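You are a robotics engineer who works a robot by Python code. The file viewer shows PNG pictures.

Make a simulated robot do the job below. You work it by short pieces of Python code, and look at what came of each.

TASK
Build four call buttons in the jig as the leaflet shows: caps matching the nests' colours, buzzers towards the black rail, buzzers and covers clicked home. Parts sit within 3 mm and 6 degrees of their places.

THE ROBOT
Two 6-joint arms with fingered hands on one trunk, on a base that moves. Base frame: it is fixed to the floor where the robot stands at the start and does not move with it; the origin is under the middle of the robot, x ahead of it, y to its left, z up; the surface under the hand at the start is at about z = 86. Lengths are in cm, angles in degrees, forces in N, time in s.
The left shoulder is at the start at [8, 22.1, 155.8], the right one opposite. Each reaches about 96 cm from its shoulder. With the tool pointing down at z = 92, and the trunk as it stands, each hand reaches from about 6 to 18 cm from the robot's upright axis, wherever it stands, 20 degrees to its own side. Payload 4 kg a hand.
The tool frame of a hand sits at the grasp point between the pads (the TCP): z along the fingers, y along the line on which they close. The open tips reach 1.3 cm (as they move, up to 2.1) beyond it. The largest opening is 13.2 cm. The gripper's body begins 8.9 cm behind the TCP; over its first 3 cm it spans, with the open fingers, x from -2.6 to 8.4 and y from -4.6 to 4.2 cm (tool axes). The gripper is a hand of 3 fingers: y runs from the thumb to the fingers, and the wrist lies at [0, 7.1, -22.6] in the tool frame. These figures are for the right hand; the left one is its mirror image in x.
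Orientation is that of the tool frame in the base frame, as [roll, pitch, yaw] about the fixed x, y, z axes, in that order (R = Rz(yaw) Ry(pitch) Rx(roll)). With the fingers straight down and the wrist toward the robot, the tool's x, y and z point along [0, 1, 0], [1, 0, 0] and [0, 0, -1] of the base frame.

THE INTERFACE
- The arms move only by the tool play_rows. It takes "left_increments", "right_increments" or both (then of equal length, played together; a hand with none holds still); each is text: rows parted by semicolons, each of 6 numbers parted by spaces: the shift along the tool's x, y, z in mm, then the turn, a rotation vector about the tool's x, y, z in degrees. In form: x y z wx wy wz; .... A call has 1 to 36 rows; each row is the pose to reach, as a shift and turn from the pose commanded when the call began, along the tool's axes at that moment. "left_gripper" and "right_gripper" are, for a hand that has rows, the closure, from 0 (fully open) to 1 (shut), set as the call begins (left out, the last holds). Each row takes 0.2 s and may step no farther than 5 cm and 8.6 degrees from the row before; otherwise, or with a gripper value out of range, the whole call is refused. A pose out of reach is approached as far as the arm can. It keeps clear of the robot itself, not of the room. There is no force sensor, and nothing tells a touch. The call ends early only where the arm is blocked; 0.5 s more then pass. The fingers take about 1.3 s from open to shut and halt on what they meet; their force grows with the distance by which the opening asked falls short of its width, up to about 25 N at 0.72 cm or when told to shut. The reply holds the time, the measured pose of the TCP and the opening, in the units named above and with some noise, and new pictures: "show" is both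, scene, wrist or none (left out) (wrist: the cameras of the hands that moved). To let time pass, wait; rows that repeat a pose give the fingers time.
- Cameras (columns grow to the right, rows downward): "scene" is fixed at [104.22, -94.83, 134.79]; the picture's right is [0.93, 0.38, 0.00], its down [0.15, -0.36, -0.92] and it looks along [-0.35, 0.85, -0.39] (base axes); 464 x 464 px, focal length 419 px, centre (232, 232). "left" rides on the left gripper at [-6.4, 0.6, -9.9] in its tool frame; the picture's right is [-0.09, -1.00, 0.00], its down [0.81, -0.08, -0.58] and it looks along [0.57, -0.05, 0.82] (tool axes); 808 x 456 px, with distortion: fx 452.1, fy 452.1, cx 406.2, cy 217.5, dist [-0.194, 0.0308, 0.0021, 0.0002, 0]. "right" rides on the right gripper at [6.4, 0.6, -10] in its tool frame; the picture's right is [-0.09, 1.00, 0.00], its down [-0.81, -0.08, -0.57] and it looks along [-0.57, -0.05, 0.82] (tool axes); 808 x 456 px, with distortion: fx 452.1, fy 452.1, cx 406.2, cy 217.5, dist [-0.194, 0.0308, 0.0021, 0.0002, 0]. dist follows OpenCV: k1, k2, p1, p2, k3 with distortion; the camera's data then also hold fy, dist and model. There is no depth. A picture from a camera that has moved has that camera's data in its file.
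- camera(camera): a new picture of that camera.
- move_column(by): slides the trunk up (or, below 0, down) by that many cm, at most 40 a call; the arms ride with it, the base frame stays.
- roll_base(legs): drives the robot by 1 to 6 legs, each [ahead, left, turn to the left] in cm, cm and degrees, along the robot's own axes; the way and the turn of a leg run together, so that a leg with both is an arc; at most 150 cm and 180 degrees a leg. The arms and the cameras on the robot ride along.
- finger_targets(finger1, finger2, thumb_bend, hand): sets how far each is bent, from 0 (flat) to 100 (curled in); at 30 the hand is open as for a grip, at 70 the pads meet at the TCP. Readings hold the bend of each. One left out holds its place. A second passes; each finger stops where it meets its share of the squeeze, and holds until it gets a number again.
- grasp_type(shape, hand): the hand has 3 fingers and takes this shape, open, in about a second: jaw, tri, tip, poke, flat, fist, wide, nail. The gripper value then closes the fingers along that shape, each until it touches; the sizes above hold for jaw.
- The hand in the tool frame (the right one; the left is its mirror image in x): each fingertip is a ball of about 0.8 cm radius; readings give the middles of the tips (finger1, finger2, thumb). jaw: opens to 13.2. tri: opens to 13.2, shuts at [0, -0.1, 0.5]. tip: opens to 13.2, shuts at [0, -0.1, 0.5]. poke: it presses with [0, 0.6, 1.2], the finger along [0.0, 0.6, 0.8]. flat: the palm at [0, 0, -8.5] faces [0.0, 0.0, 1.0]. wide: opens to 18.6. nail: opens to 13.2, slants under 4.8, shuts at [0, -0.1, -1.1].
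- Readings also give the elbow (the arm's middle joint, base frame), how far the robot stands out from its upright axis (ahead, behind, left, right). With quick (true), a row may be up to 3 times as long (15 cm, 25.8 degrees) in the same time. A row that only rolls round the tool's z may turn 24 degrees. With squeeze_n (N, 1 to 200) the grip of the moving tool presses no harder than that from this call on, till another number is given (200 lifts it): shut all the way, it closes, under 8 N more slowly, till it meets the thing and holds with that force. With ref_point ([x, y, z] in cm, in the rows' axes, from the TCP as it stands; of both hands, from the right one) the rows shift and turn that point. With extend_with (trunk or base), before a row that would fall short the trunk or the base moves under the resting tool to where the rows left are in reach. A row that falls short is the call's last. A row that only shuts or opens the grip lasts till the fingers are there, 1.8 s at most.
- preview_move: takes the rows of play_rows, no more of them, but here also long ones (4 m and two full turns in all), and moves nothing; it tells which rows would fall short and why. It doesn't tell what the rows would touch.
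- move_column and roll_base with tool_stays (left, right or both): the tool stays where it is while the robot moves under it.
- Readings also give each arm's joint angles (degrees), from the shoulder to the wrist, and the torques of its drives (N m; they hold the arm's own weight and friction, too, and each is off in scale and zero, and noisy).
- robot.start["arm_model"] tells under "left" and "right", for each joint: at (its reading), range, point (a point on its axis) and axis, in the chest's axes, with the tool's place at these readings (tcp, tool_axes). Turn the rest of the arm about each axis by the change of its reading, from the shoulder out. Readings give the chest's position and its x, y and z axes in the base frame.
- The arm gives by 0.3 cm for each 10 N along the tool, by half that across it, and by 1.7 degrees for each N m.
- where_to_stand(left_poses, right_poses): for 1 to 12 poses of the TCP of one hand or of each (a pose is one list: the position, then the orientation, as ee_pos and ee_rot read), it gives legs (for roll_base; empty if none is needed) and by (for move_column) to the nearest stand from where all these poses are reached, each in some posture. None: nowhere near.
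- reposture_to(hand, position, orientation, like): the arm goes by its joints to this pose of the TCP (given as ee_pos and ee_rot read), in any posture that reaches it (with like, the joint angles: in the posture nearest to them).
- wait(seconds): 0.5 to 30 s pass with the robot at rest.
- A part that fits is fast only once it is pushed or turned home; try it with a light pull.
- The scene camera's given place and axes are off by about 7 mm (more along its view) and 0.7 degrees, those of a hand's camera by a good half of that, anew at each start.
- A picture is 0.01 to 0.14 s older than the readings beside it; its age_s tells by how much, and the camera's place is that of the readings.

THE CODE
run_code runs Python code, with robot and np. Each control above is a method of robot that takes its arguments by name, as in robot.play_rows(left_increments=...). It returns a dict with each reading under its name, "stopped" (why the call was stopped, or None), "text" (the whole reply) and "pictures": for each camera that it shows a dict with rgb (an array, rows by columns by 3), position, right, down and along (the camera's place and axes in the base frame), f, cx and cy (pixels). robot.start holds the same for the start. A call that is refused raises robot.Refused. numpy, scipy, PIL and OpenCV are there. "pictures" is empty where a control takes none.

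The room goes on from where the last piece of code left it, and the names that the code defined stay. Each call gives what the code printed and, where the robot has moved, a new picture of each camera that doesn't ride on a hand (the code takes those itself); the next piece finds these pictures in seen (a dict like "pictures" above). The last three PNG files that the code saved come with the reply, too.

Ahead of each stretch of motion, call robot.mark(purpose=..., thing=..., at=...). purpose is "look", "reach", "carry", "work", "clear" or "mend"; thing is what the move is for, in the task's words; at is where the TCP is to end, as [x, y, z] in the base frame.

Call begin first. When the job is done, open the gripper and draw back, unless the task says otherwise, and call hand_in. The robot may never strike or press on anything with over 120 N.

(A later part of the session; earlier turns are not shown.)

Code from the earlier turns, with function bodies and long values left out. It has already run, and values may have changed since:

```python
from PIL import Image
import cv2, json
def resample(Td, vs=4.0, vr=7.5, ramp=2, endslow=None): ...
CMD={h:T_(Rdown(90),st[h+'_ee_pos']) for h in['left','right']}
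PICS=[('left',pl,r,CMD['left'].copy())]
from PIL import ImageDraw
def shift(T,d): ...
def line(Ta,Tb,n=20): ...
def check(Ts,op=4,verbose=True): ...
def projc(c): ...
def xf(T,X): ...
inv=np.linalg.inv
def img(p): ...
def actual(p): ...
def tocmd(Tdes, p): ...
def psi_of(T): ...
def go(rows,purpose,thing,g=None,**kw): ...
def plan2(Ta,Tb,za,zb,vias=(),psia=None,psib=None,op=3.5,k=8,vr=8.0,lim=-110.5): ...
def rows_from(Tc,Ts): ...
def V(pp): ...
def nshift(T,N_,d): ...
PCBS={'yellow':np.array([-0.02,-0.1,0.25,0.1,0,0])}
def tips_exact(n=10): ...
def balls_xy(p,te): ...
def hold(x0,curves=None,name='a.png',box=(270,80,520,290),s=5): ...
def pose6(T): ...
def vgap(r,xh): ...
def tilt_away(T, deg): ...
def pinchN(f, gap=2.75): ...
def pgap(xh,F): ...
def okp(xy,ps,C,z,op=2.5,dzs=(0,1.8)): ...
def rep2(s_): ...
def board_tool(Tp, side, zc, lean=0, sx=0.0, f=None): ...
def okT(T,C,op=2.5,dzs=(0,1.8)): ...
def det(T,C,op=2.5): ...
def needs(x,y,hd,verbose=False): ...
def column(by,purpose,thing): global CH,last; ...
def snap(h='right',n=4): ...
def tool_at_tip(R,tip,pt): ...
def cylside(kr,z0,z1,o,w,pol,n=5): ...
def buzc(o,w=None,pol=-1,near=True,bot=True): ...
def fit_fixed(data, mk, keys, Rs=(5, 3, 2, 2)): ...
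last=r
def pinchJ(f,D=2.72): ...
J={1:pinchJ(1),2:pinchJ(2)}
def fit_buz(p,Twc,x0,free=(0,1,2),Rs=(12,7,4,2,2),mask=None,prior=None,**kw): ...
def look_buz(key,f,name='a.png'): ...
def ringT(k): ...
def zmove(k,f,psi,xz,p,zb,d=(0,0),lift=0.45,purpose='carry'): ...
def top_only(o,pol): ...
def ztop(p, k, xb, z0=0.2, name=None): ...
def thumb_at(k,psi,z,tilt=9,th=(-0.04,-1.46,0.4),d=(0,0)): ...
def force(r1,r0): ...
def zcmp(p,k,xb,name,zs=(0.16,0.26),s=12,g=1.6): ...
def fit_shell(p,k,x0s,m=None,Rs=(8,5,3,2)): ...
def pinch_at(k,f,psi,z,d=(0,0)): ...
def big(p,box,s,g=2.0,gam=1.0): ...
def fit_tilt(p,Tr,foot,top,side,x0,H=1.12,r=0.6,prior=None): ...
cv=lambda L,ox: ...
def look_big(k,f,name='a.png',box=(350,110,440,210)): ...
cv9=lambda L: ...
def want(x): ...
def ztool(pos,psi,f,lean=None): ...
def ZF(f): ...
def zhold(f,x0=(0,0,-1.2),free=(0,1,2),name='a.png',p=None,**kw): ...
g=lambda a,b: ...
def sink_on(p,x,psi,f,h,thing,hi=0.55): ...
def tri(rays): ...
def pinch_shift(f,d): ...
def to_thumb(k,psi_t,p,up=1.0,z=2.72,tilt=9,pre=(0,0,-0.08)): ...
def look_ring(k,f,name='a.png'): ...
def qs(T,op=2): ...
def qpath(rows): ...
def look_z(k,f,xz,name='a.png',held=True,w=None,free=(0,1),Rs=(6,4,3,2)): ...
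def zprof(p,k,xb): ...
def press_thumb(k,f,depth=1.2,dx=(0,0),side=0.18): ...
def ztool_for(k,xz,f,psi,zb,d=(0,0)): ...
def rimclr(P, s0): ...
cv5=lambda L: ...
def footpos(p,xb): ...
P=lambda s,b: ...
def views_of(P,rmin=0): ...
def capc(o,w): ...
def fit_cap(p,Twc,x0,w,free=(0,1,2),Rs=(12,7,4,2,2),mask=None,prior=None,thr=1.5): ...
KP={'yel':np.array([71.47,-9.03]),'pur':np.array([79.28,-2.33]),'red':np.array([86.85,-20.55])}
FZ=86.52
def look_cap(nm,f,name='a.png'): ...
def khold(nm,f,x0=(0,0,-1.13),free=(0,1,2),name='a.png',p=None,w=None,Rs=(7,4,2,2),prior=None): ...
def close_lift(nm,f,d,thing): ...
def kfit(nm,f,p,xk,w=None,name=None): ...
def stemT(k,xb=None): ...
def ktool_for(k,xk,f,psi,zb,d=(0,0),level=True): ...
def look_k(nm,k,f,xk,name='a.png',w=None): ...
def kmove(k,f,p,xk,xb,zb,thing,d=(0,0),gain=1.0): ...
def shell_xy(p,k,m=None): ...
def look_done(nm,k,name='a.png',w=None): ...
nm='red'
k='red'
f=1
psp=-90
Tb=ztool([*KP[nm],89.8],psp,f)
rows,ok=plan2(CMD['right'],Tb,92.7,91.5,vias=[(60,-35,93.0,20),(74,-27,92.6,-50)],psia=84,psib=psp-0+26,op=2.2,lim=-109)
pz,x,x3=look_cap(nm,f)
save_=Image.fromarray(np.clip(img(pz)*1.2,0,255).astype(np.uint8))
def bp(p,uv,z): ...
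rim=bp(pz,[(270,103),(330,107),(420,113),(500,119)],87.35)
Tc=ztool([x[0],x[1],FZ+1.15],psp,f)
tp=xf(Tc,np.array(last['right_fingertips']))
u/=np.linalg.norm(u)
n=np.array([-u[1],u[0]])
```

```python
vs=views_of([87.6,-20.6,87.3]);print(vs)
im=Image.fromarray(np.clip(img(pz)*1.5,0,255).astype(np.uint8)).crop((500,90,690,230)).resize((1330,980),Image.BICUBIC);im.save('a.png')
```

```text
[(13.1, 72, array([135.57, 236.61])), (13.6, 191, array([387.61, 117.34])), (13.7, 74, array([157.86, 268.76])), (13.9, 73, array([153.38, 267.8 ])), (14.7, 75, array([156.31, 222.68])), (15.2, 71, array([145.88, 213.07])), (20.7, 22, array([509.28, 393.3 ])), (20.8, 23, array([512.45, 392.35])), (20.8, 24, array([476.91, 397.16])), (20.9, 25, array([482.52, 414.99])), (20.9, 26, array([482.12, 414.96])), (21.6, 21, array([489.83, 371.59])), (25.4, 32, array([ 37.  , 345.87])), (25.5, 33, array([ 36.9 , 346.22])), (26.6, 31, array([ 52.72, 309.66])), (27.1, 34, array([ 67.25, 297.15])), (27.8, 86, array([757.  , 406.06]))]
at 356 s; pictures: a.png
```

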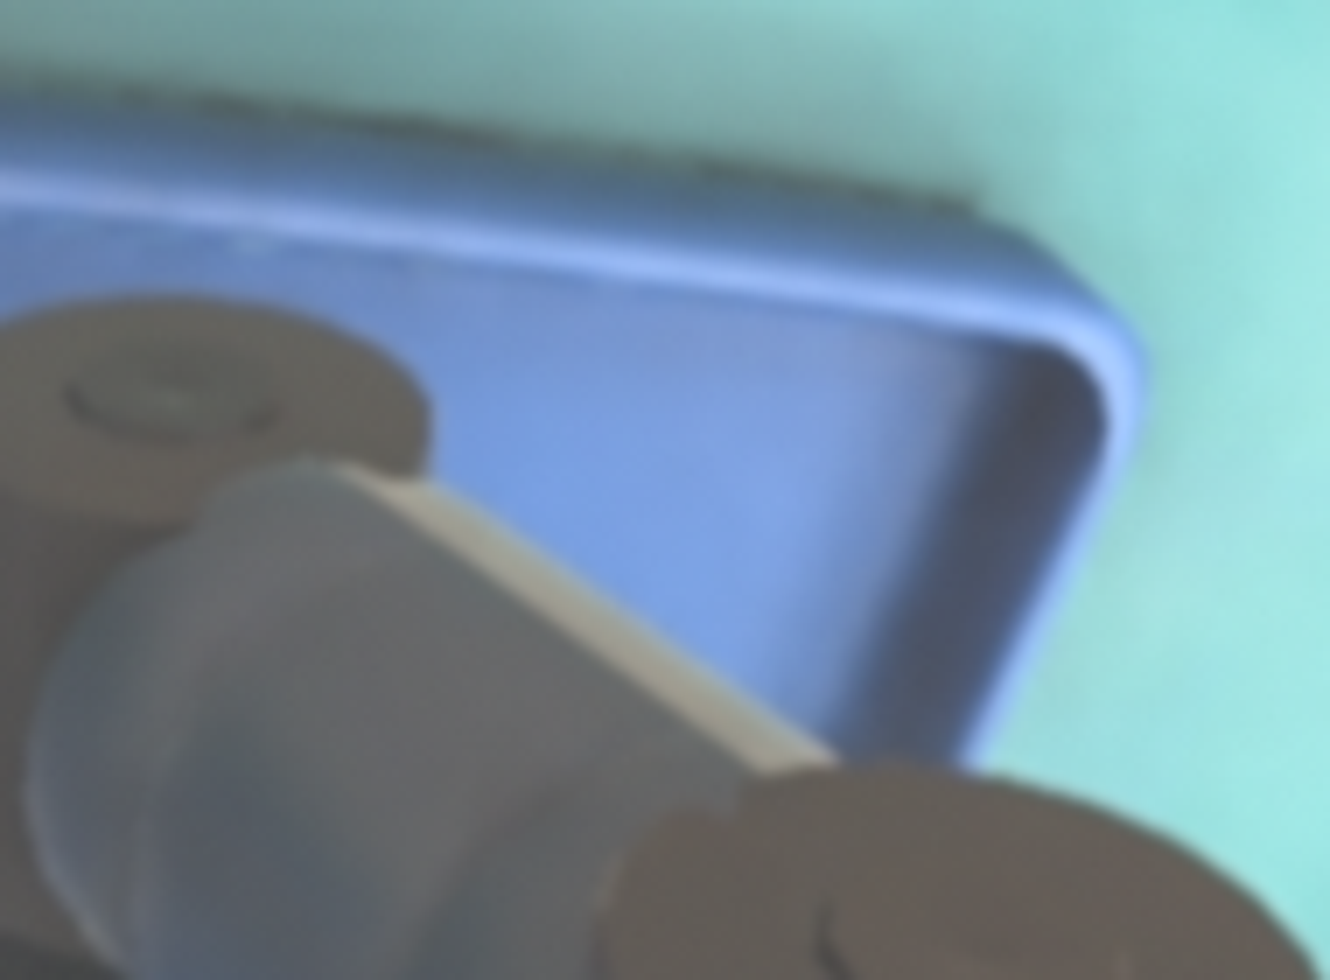

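```python
def draw3(p,Ps,name,box,s=5,gain=1.4,cols=None):
    im=Image.fromarray(np.clip(img(p)*gain,0,255).astype(np.uint8)).crop(box);im=im.resize((im.width*s,im.height*s),Image.BICUBIC);d=ImageDraw.Draw(im)
    for j,P in enumerate(Ps):
        for u in projc(xf(inv(V(p)),np.array(P))):
            X_,Y_=(u[0]-box[0]+.5)*s,(u[1]-box[1]+.5)*s;d.ellipse([X_-2,Y_-2,X_+2,Y_+2],fill=[(255,0,0),(255,255,0),(0,255,255),(255,0,255),(0,255,0)][j%5])
    if name:im.save(name)
    return im
rim=bp(pz,[(270,102),(330,106),(375,111),(420,114),(520,121.5),(620,135)],87.35);print(rim)
L=np.array([rim[0]+(rim[-1]-rim[0])*t for t in np.linspace(0,1,25)])
t=np.linspace(0,2*np.pi,20);C=np.c_[x[0]+.75*np.cos(t),x[1]+.75*np.sin(t),0*t+FZ]
draw3(PICS[72][1],[L,L-[0,0,.83],C],'a.png',(40,150,260,330))
draw3(pz,[L,L-[0,0,.83],C],'b.png',(280,70,500,200))
```

```text
[[ 88.59 -17.3   87.35]
 [ 88.21 -18.99  87.35]
 [ 87.88 -20.26  87.35]
 [ 87.61 -21.56  87.35]
 [ 87.02 -24.62  87.35]
 [ 86.21 -28.14  87.35]]
at 356 s; pictures: a.png, b.png
```

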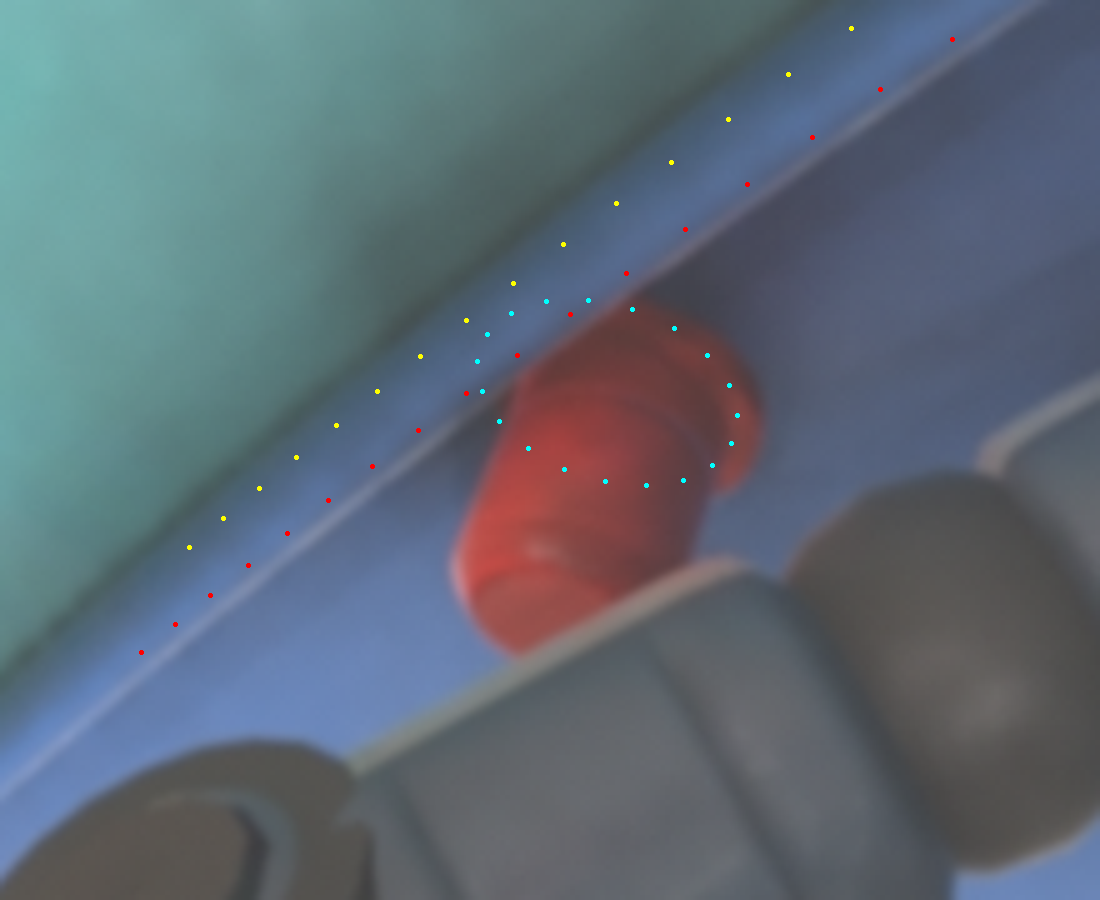

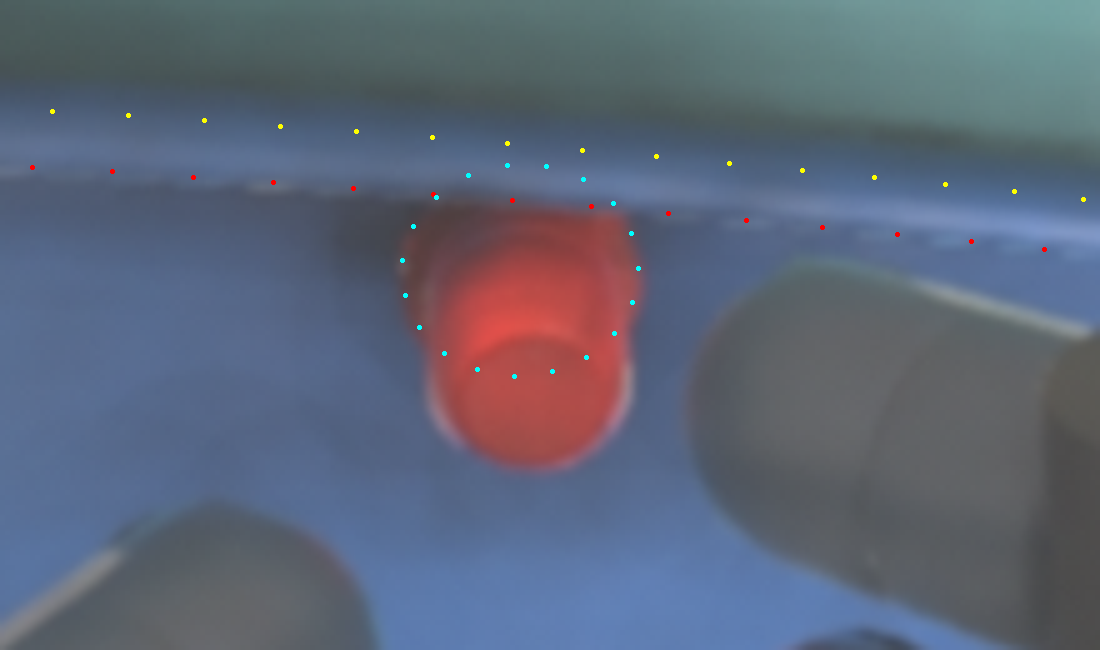

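```python
psp=-124
KP[nm]=x[:2].copy()
u=rim[-1,:2]-rim[0,:2];u/=np.linalg.norm(u);nr=np.array([-u[1],u[0]]);print(nr)
Tc=tocmd(ztool([x[0]-0.08*nr[0],x[1]-0.08*nr[1],FZ+2.1],psp,f),pz)
rows=resample(line(CMD['right'],Tc,30),vs=1.0,vr=8.0,ramp=1);print(len(rows),check(rows,2))
r=go(rows,'reach','red cap')
pz,x,x3=look_cap(nm,f)
tp=xf(actual(pz),np.array(last['right_fingertips']));print('tips from cap, towards rim',(tp[:,:2]-x[:2])@nr,tp[:,2])
```

```text
[ 0.98 -0.21]
rows 6 joint margin 15.4 stand clear 12.0 max dq [0. 1. 0. 2. 2. 4. 7.] tilt 6 
 low z [88.8 88.6 88.4 88.2 88.  88. ] 
 q end [ -3.  21.   0.  55.  31. -52. 128.]
6 True
t 358.0 stopped None base [24.54, -20.2, 14.4] chest [24.82, -20.05, 158.11]
right [86.4, -20.12, 89.3] [175.8, 3.5, -34.0] w 1.7 q [-2.3, 19.8, 0.0, 56.6, 30.7, -53.1, 128.3] err [ 0.05  0.17 -0.01] [ 0.3  -0.14 -0.03]
floor fixed [ 86.94 -20.46  86.52] (50, 0.28, 0.94) free [ 86.93 -20.45  86.49] (50, 0.33, 0.94)
 pinch [-0.1  -0.04  2.34]
tips from cap, towards rim [-0.15 -2.33 -0.02] [88.85 89.   88.81]
at 358 s; pictures: scene, a.png
```

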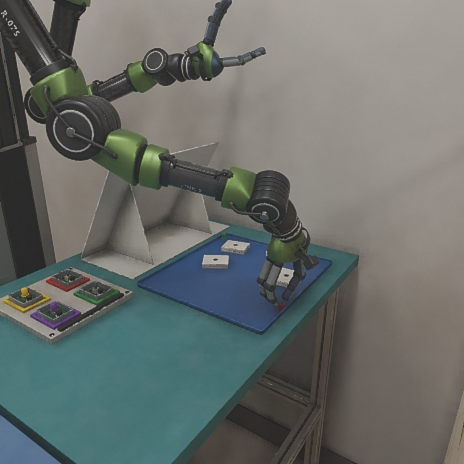

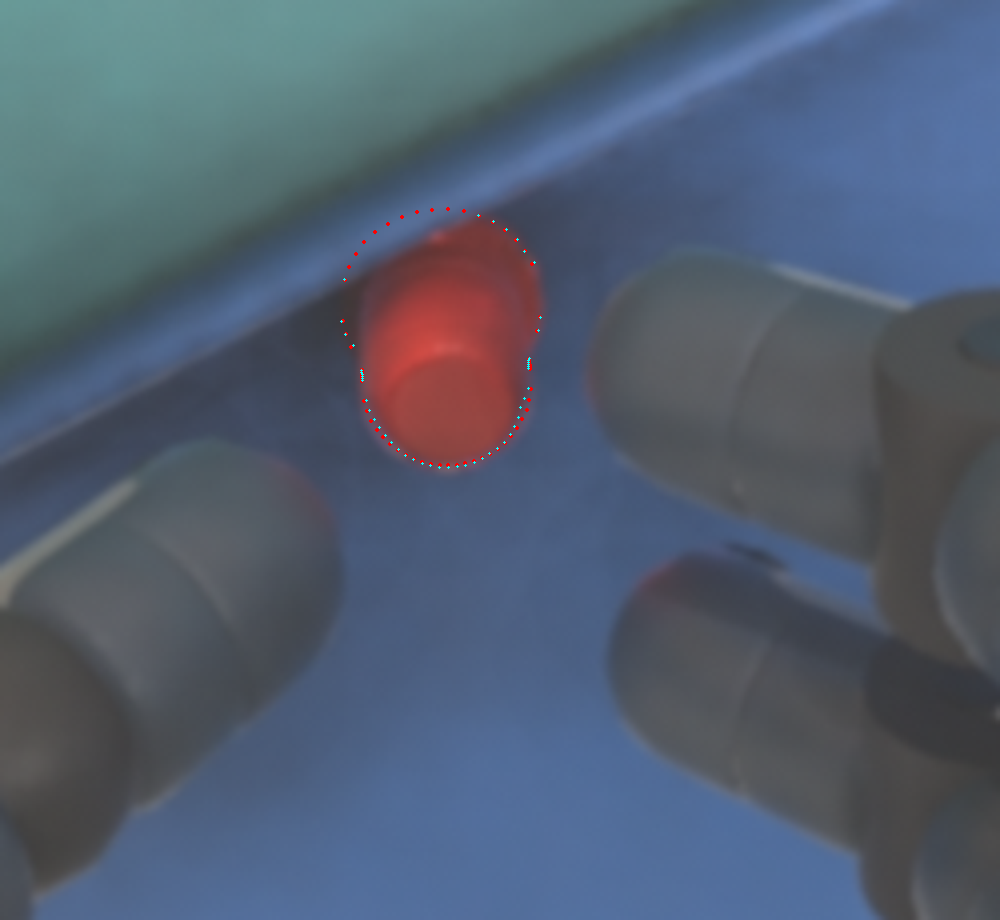

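```python
T0=CMD['right'].copy()
r=go([shift(T0,[0.01,0.01,-0.45]),shift(T0,[0.02,0.02,-0.9]),shift(T0,[0.02,0.02,-1.12])],'reach','red cap')
p,xk,it=khold(nm,f,x0=(0.1,0,-1.2))
print(last['right_fingertips'])
```

```text
t 359.0 stopped None base [24.54, -20.2, 14.4] chest [24.81, -20.07, 158.11]
right [86.44, -20.2, 88.17] [175.9, 3.5, -33.9] w 1.7 q [-2.3, 20.7, 0.0, 53.4, 31.6, -51.0, 126.7] err [ 0.07  0.07 -0.02] [ 0.39 -0.14 -0.13]
cap in pinch [ 0.06  0.09 -1.33  0.    0.    0.  ] (47, 0.16, 0.89)
[[1.18, 1.7, 0.54], [-1.21, 1.61, 0.53], [-0.04, -1.74, 0.4]]
at 359 s; pictures: scene, a.png
```

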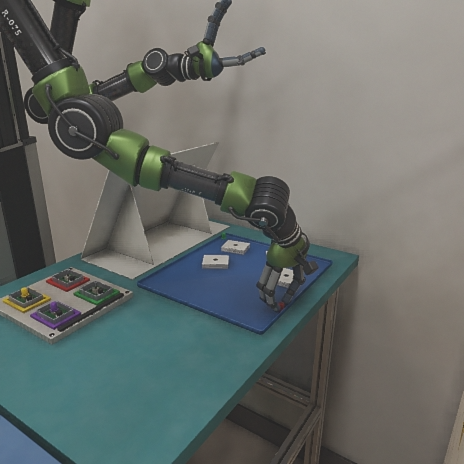

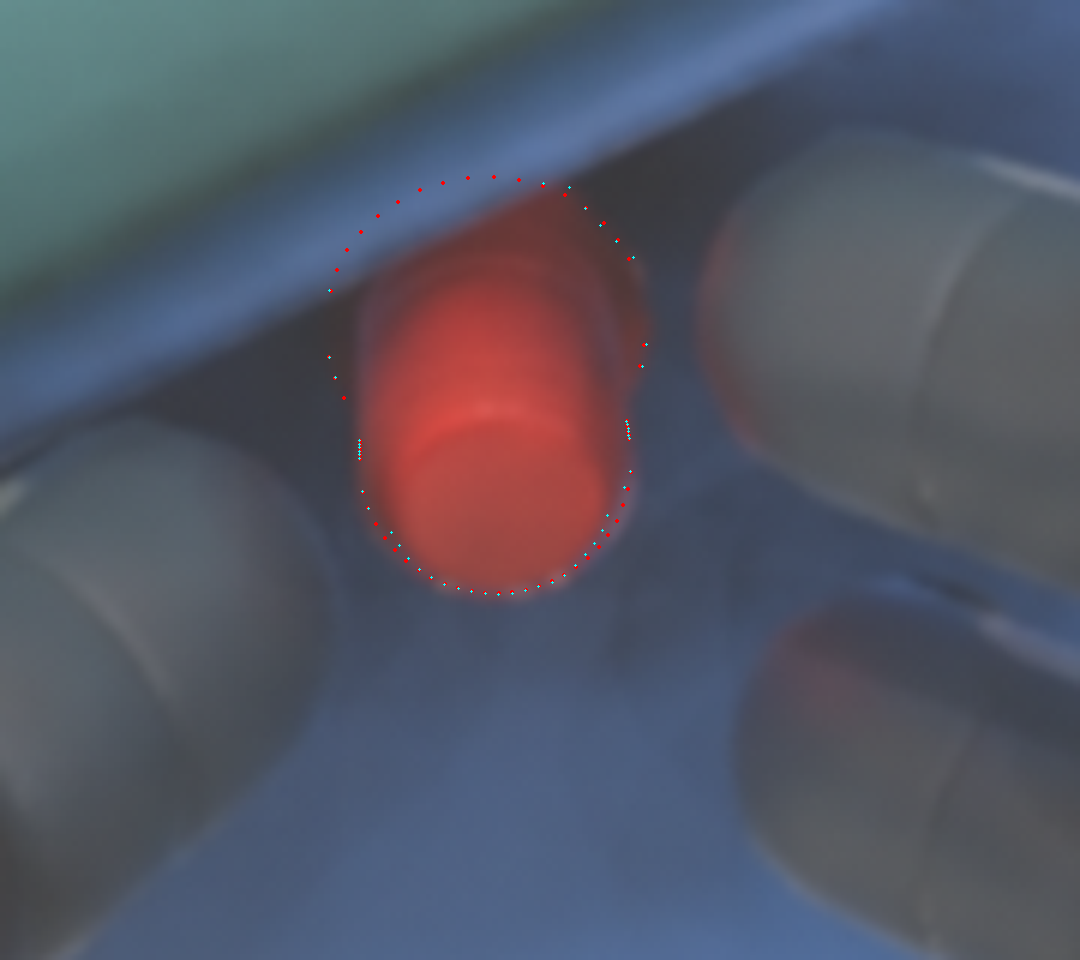

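```python
zk=FZ-(actual(p)@J[f])[2,3];print(zk)
for z_ in (zk,-1.27,-1.33):khold(nm,f,x0=(0.1,0.09,z_),free=(0,1),p=p,name=None)
print((actual(p)@ZF(f))[:3,:3])
```

```text
-1.2474665390881796
cap in pinch [ 0.1   0.06 -1.25  0.    0.    0.  ] (46, 0.2, 0.89)
cap in pinch [ 0.09  0.07 -1.27  0.    0.    0.  ] (46, 0.17, 0.89)
cap in pinch [ 0.05  0.09 -1.33  0.    0.    0.  ] (47, 0.16, 0.89)
[[ 0.99  0.14 -0.  ]
 [-0.14  0.99 -0.  ]
 [-0.    0.    1.  ]]
at 359 s; pictures: none, as the robot has not moved
```

```python
p,xk=close_lift(nm,f,(0.05,0.06,-0.09),'red cap')
```

```text
t 360.2 stopped None base [24.54, -20.2, 14.4] chest [24.82, -20.06, 158.11]
right [86.38, -20.23, 88.14] [175.7, 3.4, -33.9] w 0.77 q [-2.3, 20.7, 0.0, 53.2, 31.7, -50.8, 126.6] err [-0.05 -0.02  0.04] [ 0.19 -0.04 -0.13]
cap in pinch [ 0.19 -0.01 -0.98  0.    0.    0.  ] (22, 0.1, 0.91)
[[1.15, 1.15, 0.54], [-1.19, 0.76, 0.43], [0.03, -1.21, 0.43]] tip distance 2.614593658678151
t 361.3 stopped None base [24.54, -20.2, 14.4] chest [24.79, -20.08, 158.11]
right [86.33, -20.35, 90.11] [175.4, 3.5, -34.1] w 0.74 q [-2.1, 19.4, 0.0, 58.8, 29.9, -54.9, 129.5] err [-0.1  -0.14 -0.09] [-0.1  -0.15  0.07]
cap in pinch [ 0.15  0.01 -1.04  0.    0.    0.  ] (33, 0.13, 1.0)
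[[1.15, 1.15, 0.54], [-1.19, 0.76, 0.43], [0.03, -1.21, 0.43]]
cap in pinch [ 0.1   0.07 -1.19  0.    0.66 -2.51] (34, 0.13, 1.0)
at 361 s; pictures: scene, a.png, b.png
```

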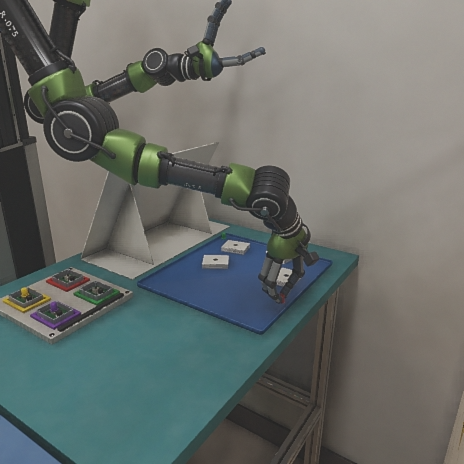

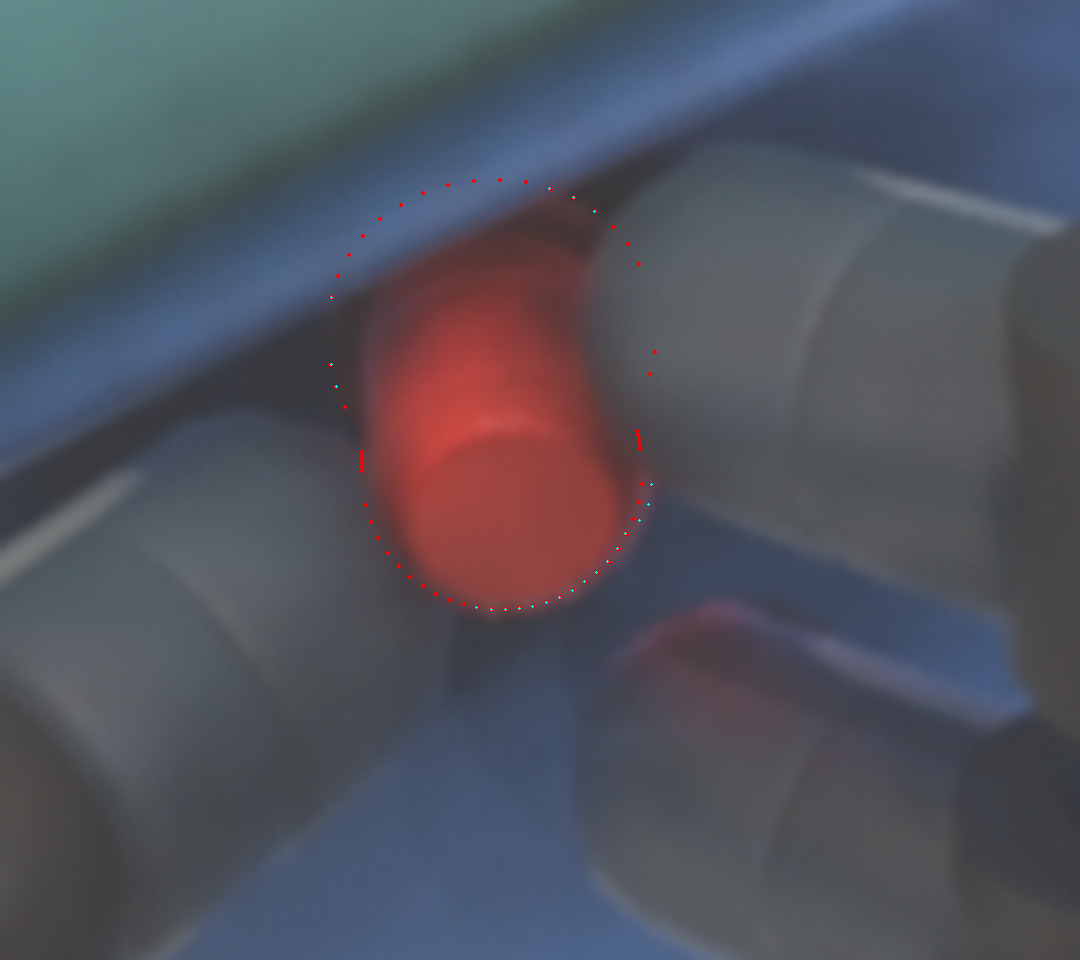

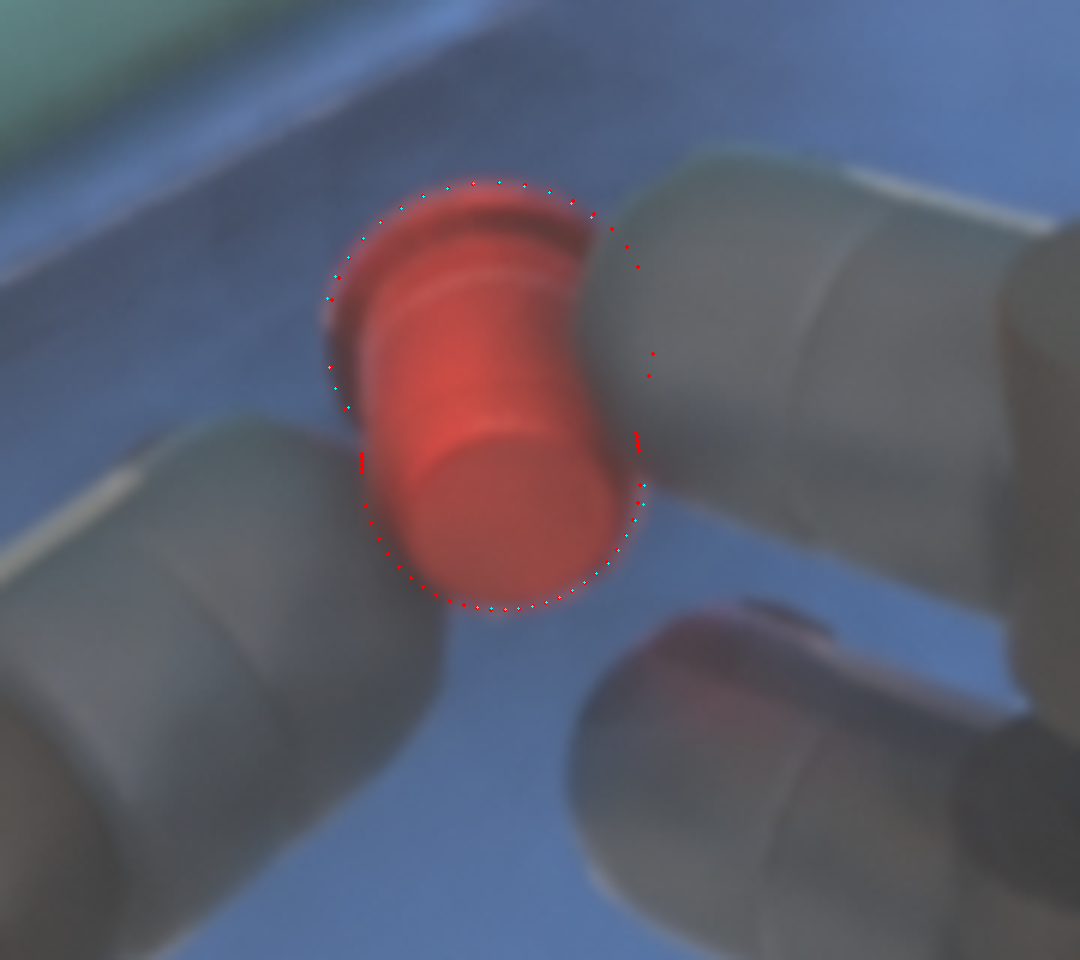

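```python
xk,it=kfit(nm,f,p,[0.1,0.07,-1.19,0,0,0])
psi=-84
Tb=ktool_for(k,xk,f,psi,2.3);print(qs(Tb),pose6(Tb))
rows,ok=plan2(CMD['right'],Tb,91.6,92.5,vias=[(72,-25,92.8,-104),(56,-29.5,92.9,-90),(46,-30,92.8,-85)],psia=-124,psib=psi,op=1.6,lim=-109)
print(ok,len(rows));print([ (np.round(T[:3,3],1).tolist(),round(psi_of(T))) for T in rows])
print(robot.preview_move(right_increments=rows_from(CMD['right'],rows))['text'][:300])
```

```text
cap in pinch [ 0.1   0.07 -1.19  0.    0.66 -2.51] (34, 0.13, 1.0)
m 20 c 3.9 J1  -50 J2  -46 J6  -47 J7  135 [ 37.9  -29.19  91.72   5.86 173.72   0.43]
rows 16 joint margin 15.1 stand clear 3.0 max dq [15.  6.  0.  8.  4.  9. 13.] tilt 8 
 low z [89.7 90.5 90.9 91.2 91.4 91.5 91.5 91.6 91.6 91.6 91.5 91.5 91.4 91.3 91.  90.4] 
 q end [-50. -46.   0. 117.  29. -47. 135.]
True 16
[([86.4, -20.2, 91.0], -124), ([84.4, -20.9, 91.8], -121), ([81.5, -21.9, 92.2], -116), ([77.8, -23.2, 92.5], -111), ([74.0, -24.4, 92.7], -106), ([70.3, -25.6, 92.8], -102), ([66.5, -26.8, 92.9], -98), ([62.8, -28.1, 92.9], -95), ([59.0, -29.0, 92.9], -92), ([55.1, -29.6, 92.9], -89), ([51.2, -29.8, 92.9], -87), ([47.2, -30.0, 92.8], -85), ([43.3, -29.9, 92.7], -84), ([40.3, -29.5, 92.6], -84), ([38.2, -29.2, 92.3], -84), ([37.9, -29.2, 91.7], -84)]
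every row is in reach
right fingertips at the last pose, as now bent (base frame): [[39.2, -30.2, 91.3], [36.8, -30.2, 91.5], [37.8, -28.1, 91.2]]
at 361 s; pictures: scene
```

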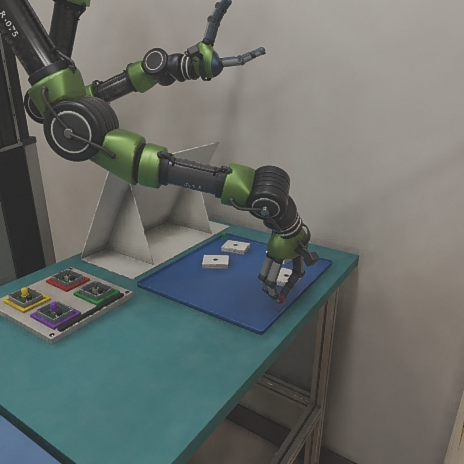

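```python
r=go(rows,'carry','red cap')
p,xk,xb=look_k(nm,k,f,xk)
xs,_=shell_xy(p,k)
```

```text
t 365.1 stopped None base [24.54, -20.2, 14.4] chest [24.41, -20.09, 158.09]
right [37.74, -29.47, 91.96] [174.2, 5.4, 5.9] w 0.74 q [-50.1, -46.9, 0.0, 117.8, 29.5, -46.9, 134.4] err [-0.16 -0.28  0.24] [ 0.29 -0.02 -0.04]
located [ 37.81 -29.52  91.91] psi -83.50 tilt [-4.77 -6.36] vs meas [-0.02  0.02  0.07  0.01 -0.02  0.01] vs cmd [-0.09 -0.33  0.19] 55 med 0.13
cap in pinch [ 0.12  0.07 -1.19  0.   -0.16 -2.93] (32, 0.2, 1.0)
board [-0.07  0.12  0.18 -0.1   0.    0.  ] (97, 0.18, 0.95)
cap foot from stem [-0.   -0.31  2.49] tilt [-0.73  0.08]
tips in nest [[0.86, -1.22, 3.83], [-1.47, -1.56, 4.13], [-0.94, 0.67, 3.81]]
shell [0.   0.04 0.07 0.09 0.   0.  ] (74, 0.25, 0.93)
at 365 s; pictures: scene, a.png
```

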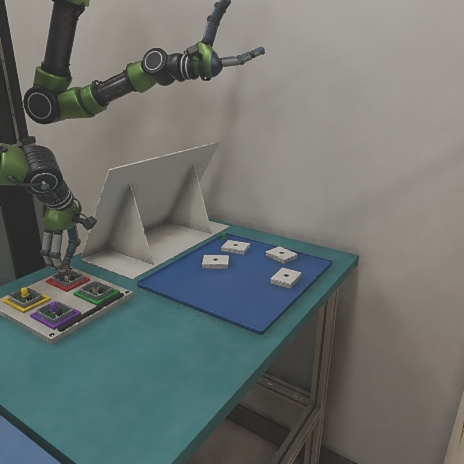

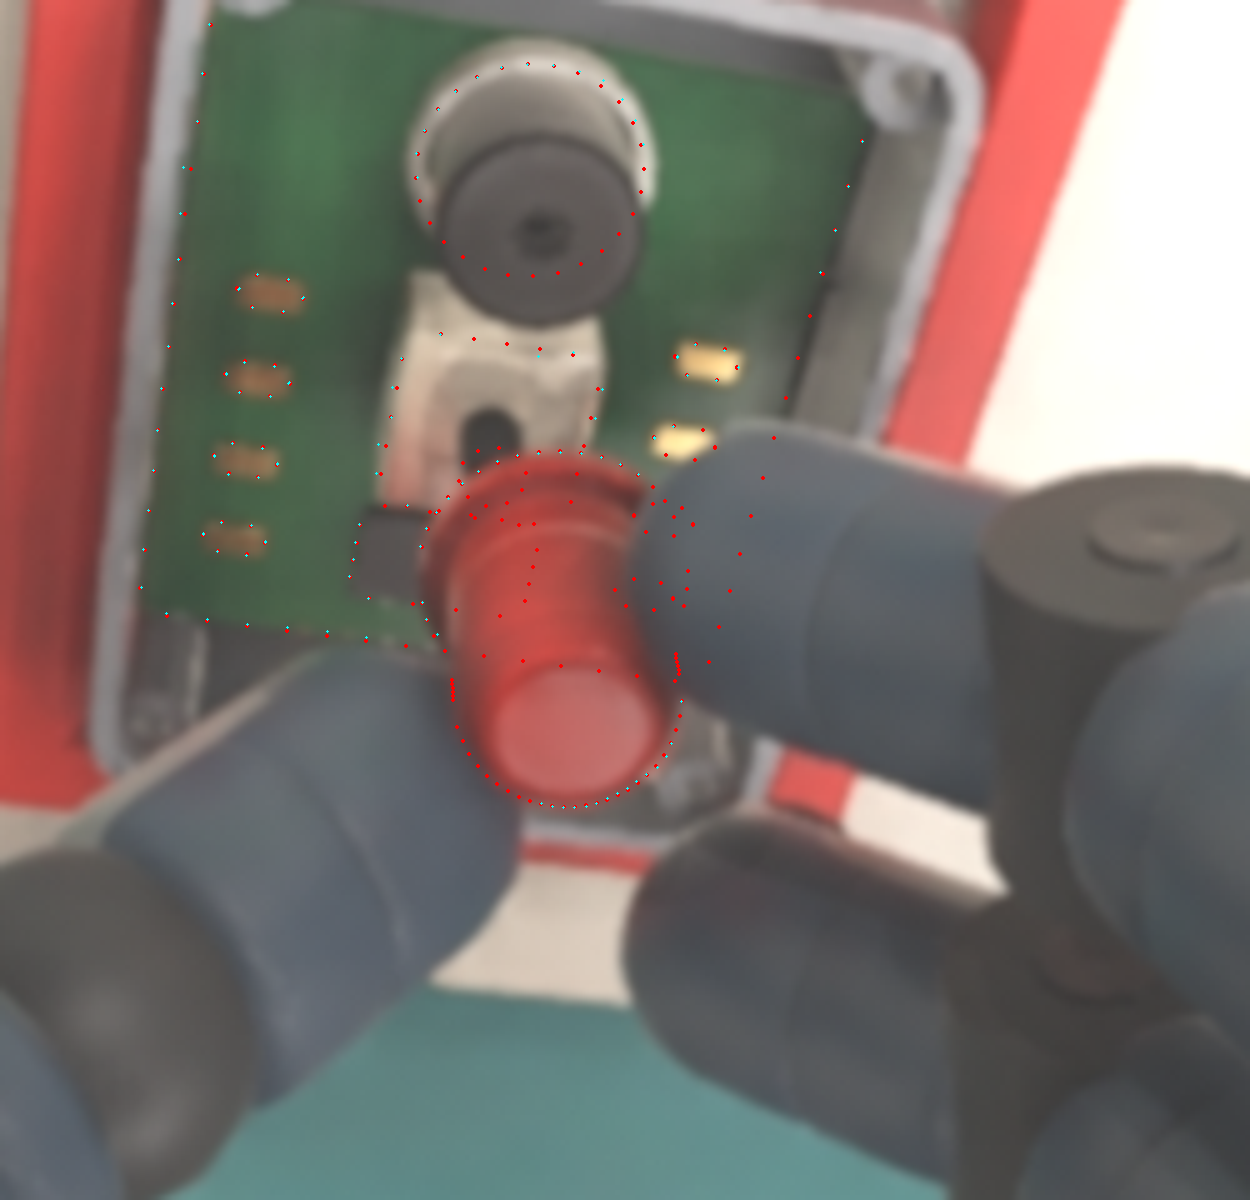

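```python
PCBS[k]=xb.copy()
r=kmove(k,f,p,xk,xb,1.9,'red cap',gain=0.8)
p,xk,xb=look_k(nm,k,f,xk)
```

```text
t 366.7 stopped None base [24.54, -20.2, 14.4] chest [24.58, -20.32, 158.14]
right [38.01, -29.12, 91.28] [174.2, 5.5, 5.9] w 0.74 q [-50.5, -46.0, 0.0, 116.4, 29.6, -46.3, 134.5] err [ 0.05 -0.17  0.15] [ 0.29 -0.12 -0.05]
located [ 37.97 -29.2   91.28] psi -83.51 tilt [-4.86 -6.33] vs meas [-0.02  0.04  0.01 -0.01 -0.01 -0.03] vs cmd [ 0.01 -0.24  0.15] 56 med 0.23
cap in pinch [ 0.1   0.08 -1.19  0.    1.21 -2.  ] (33, 0.11, 0.97)
board [-0.07  0.11  0.18 -0.02  0.    0.  ] (66, 0.14, 0.95)
cap foot from stem [0.06 0.06 1.86] tilt [ 0.98 -0.26]
tips in nest [[0.94, -0.87, 3.2], [-1.39, -1.21, 3.49], [-0.86, 1.03, 3.18]]
at 367 s; pictures: scene, a.png
```

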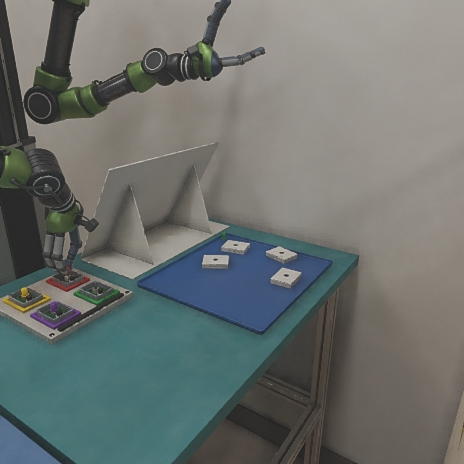

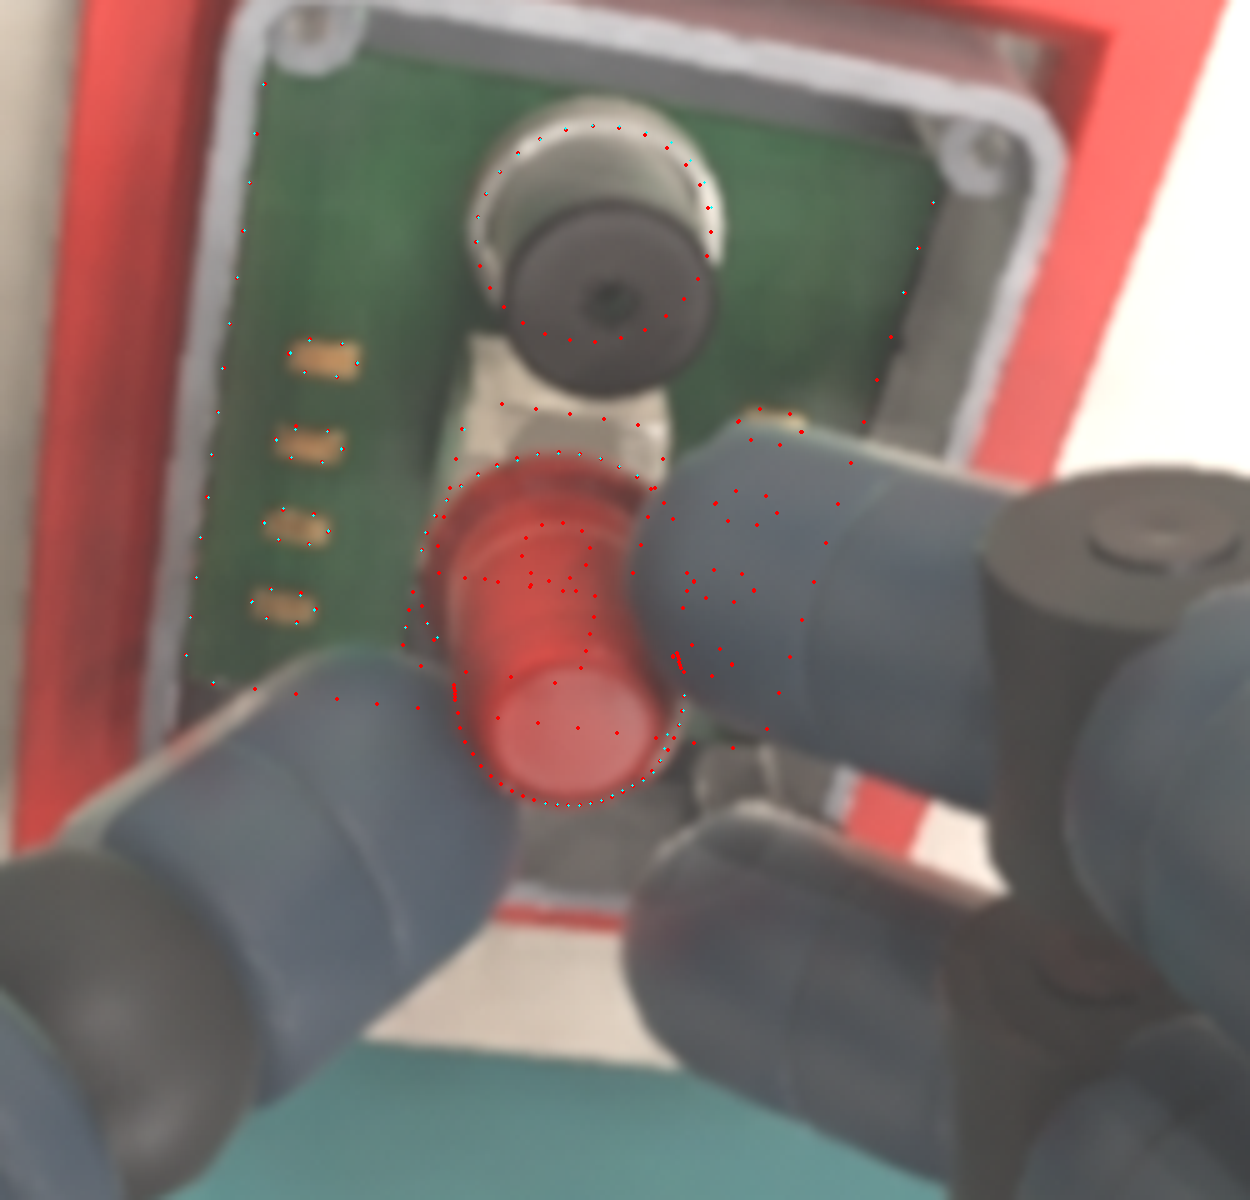

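```python
r=kmove(k,f,p,xk,xb,1.70,'red cap',gain=0.8)
p,xk,xb=look_k(nm,k,f,xk)
```

```text
t 367.3 stopped None base [24.54, -20.2, 14.4] chest [24.58, -20.32, 158.14]
right [38.0, -29.12, 91.14] [174.1, 5.5, 6.0] w 0.74 q [-50.1, -46.0, 0.0, 116.2, 29.8, -46.4, 134.0] err [ 0.1  -0.13  0.17] [ 0.18 -0.11 -0.15]
located [ 37.98 -29.27  91.14] psi -83.52 tilt [-4.81 -6.45] vs meas [ 0.04  0.06  0.07  0.01 -0.01 -0.01] vs cmd [ 0.08 -0.28  0.17] 57 med 0.16
cap in pinch [ 0.1   0.07 -1.19  0.   -0.23 -1.82] (32, 0.13, 0.97)
board [-0.06  0.11  0.18 -0.03  0.    0.  ] (67, 0.12, 0.97)
cap foot from stem [ 0.08 -0.02  1.72] tilt [0.02 1.  ]
tips in nest [[0.97, -0.94, 3.06], [-1.36, -1.27, 3.35], [-0.83, 0.96, 3.03]]
at 367 s; pictures: scene, a.png
```

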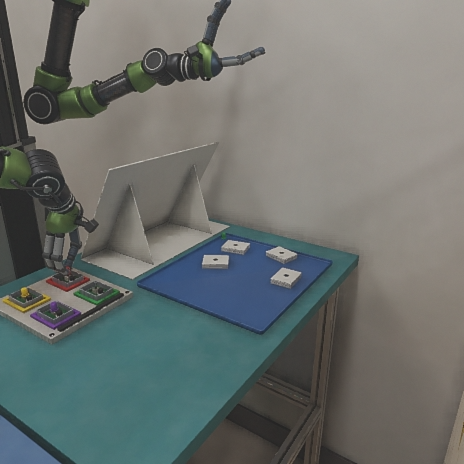

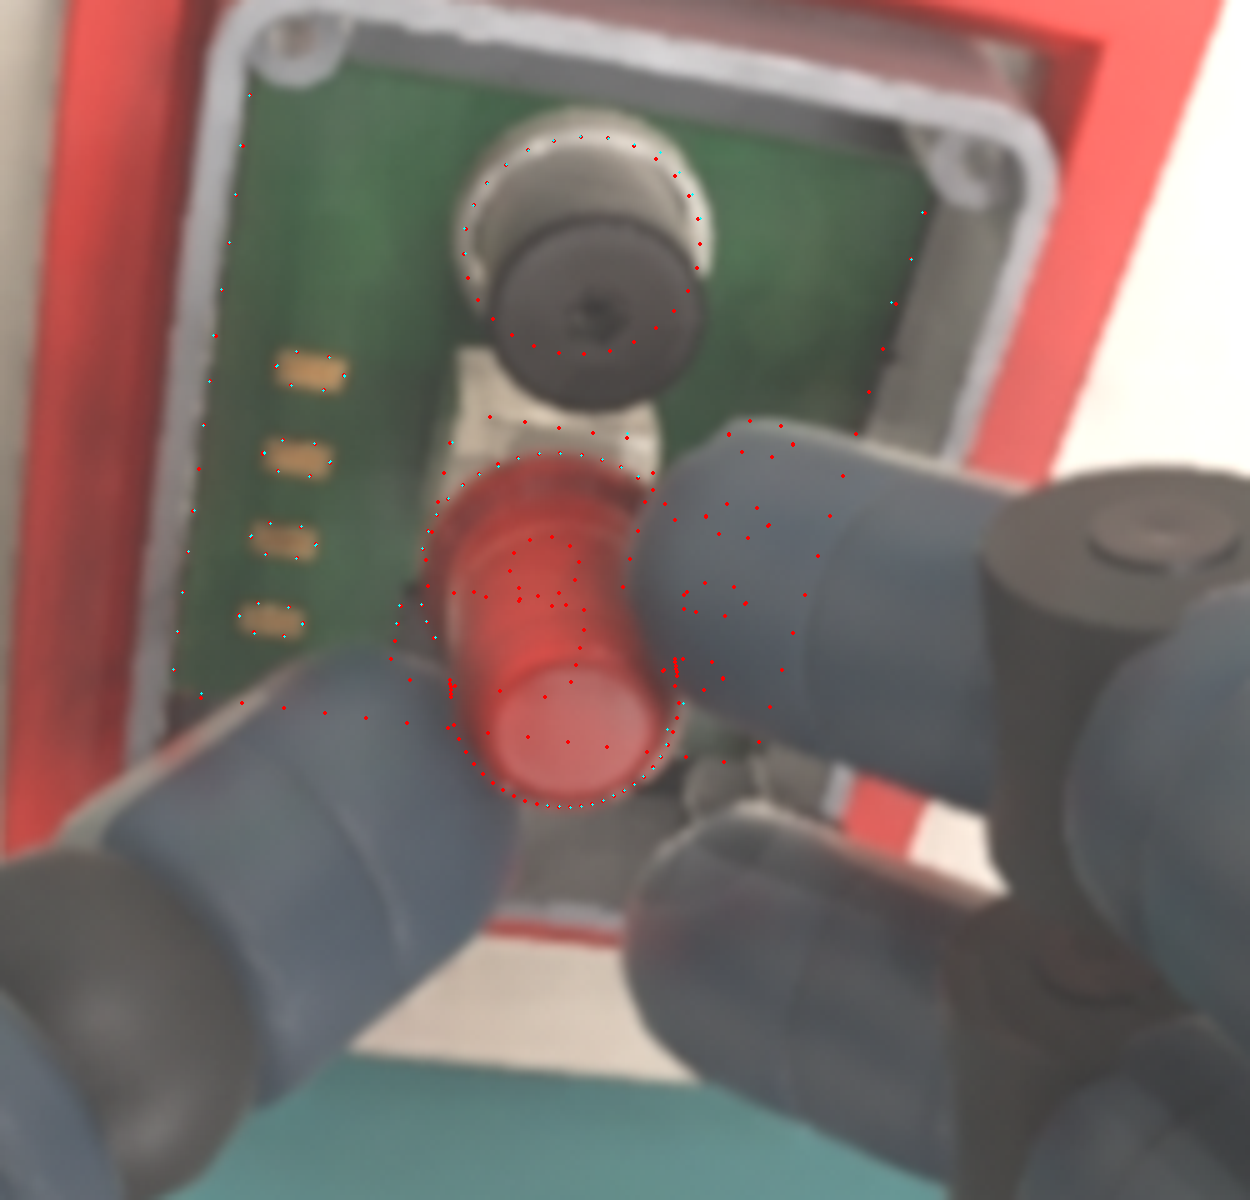

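```python
T0=CMD['right'].copy();S=stemT(k,xb)
r=go([nshift(T0,S,[-0.08,0.01,-0.03]),nshift(T0,S,[-0.08,0.01,-0.15]),nshift(T0,S,[-0.08,0.01,-0.3])],'carry','red cap')
p,xk,xb=look_k(nm,k,f,xk)
```

```text
t 368.2 stopped None base [24.54, -20.2, 14.4] chest [24.58, -20.32, 158.14]
right [37.73, -29.04, 90.62] [174.1, 5.5, 6.0] w 0.74 q [-52.0, -45.6, 0.0, 115.4, 29.2, -45.2, 135.9] err [-0.1  -0.08 -0.05] [ 0.18 -0.11 -0.15]
located [ 37.82 -29.12  90.78] psi -83.45 tilt [-4.86 -6.49] vs meas [ 0.03  0.06 -0.07  0.   -0.01  0.01] vs cmd [-0.01 -0.16  0.11] 56 med 0.17
cap in pinch [ 0.11  0.08 -1.19  0.    1.47 -2.52] (30, 0.19, 1.0)
board [-0.2   0.13  0.18  0.    0.    0.  ] (57, 0.15, 0.98)
cap foot from stem [0.03 0.08 1.36] tilt [ 0.76 -0.65]
tips in nest [[0.78, -0.82, 2.7], [-1.55, -1.16, 2.99], [-1.02, 1.07, 2.67]]
at 368 s; pictures: scene, a.png
```

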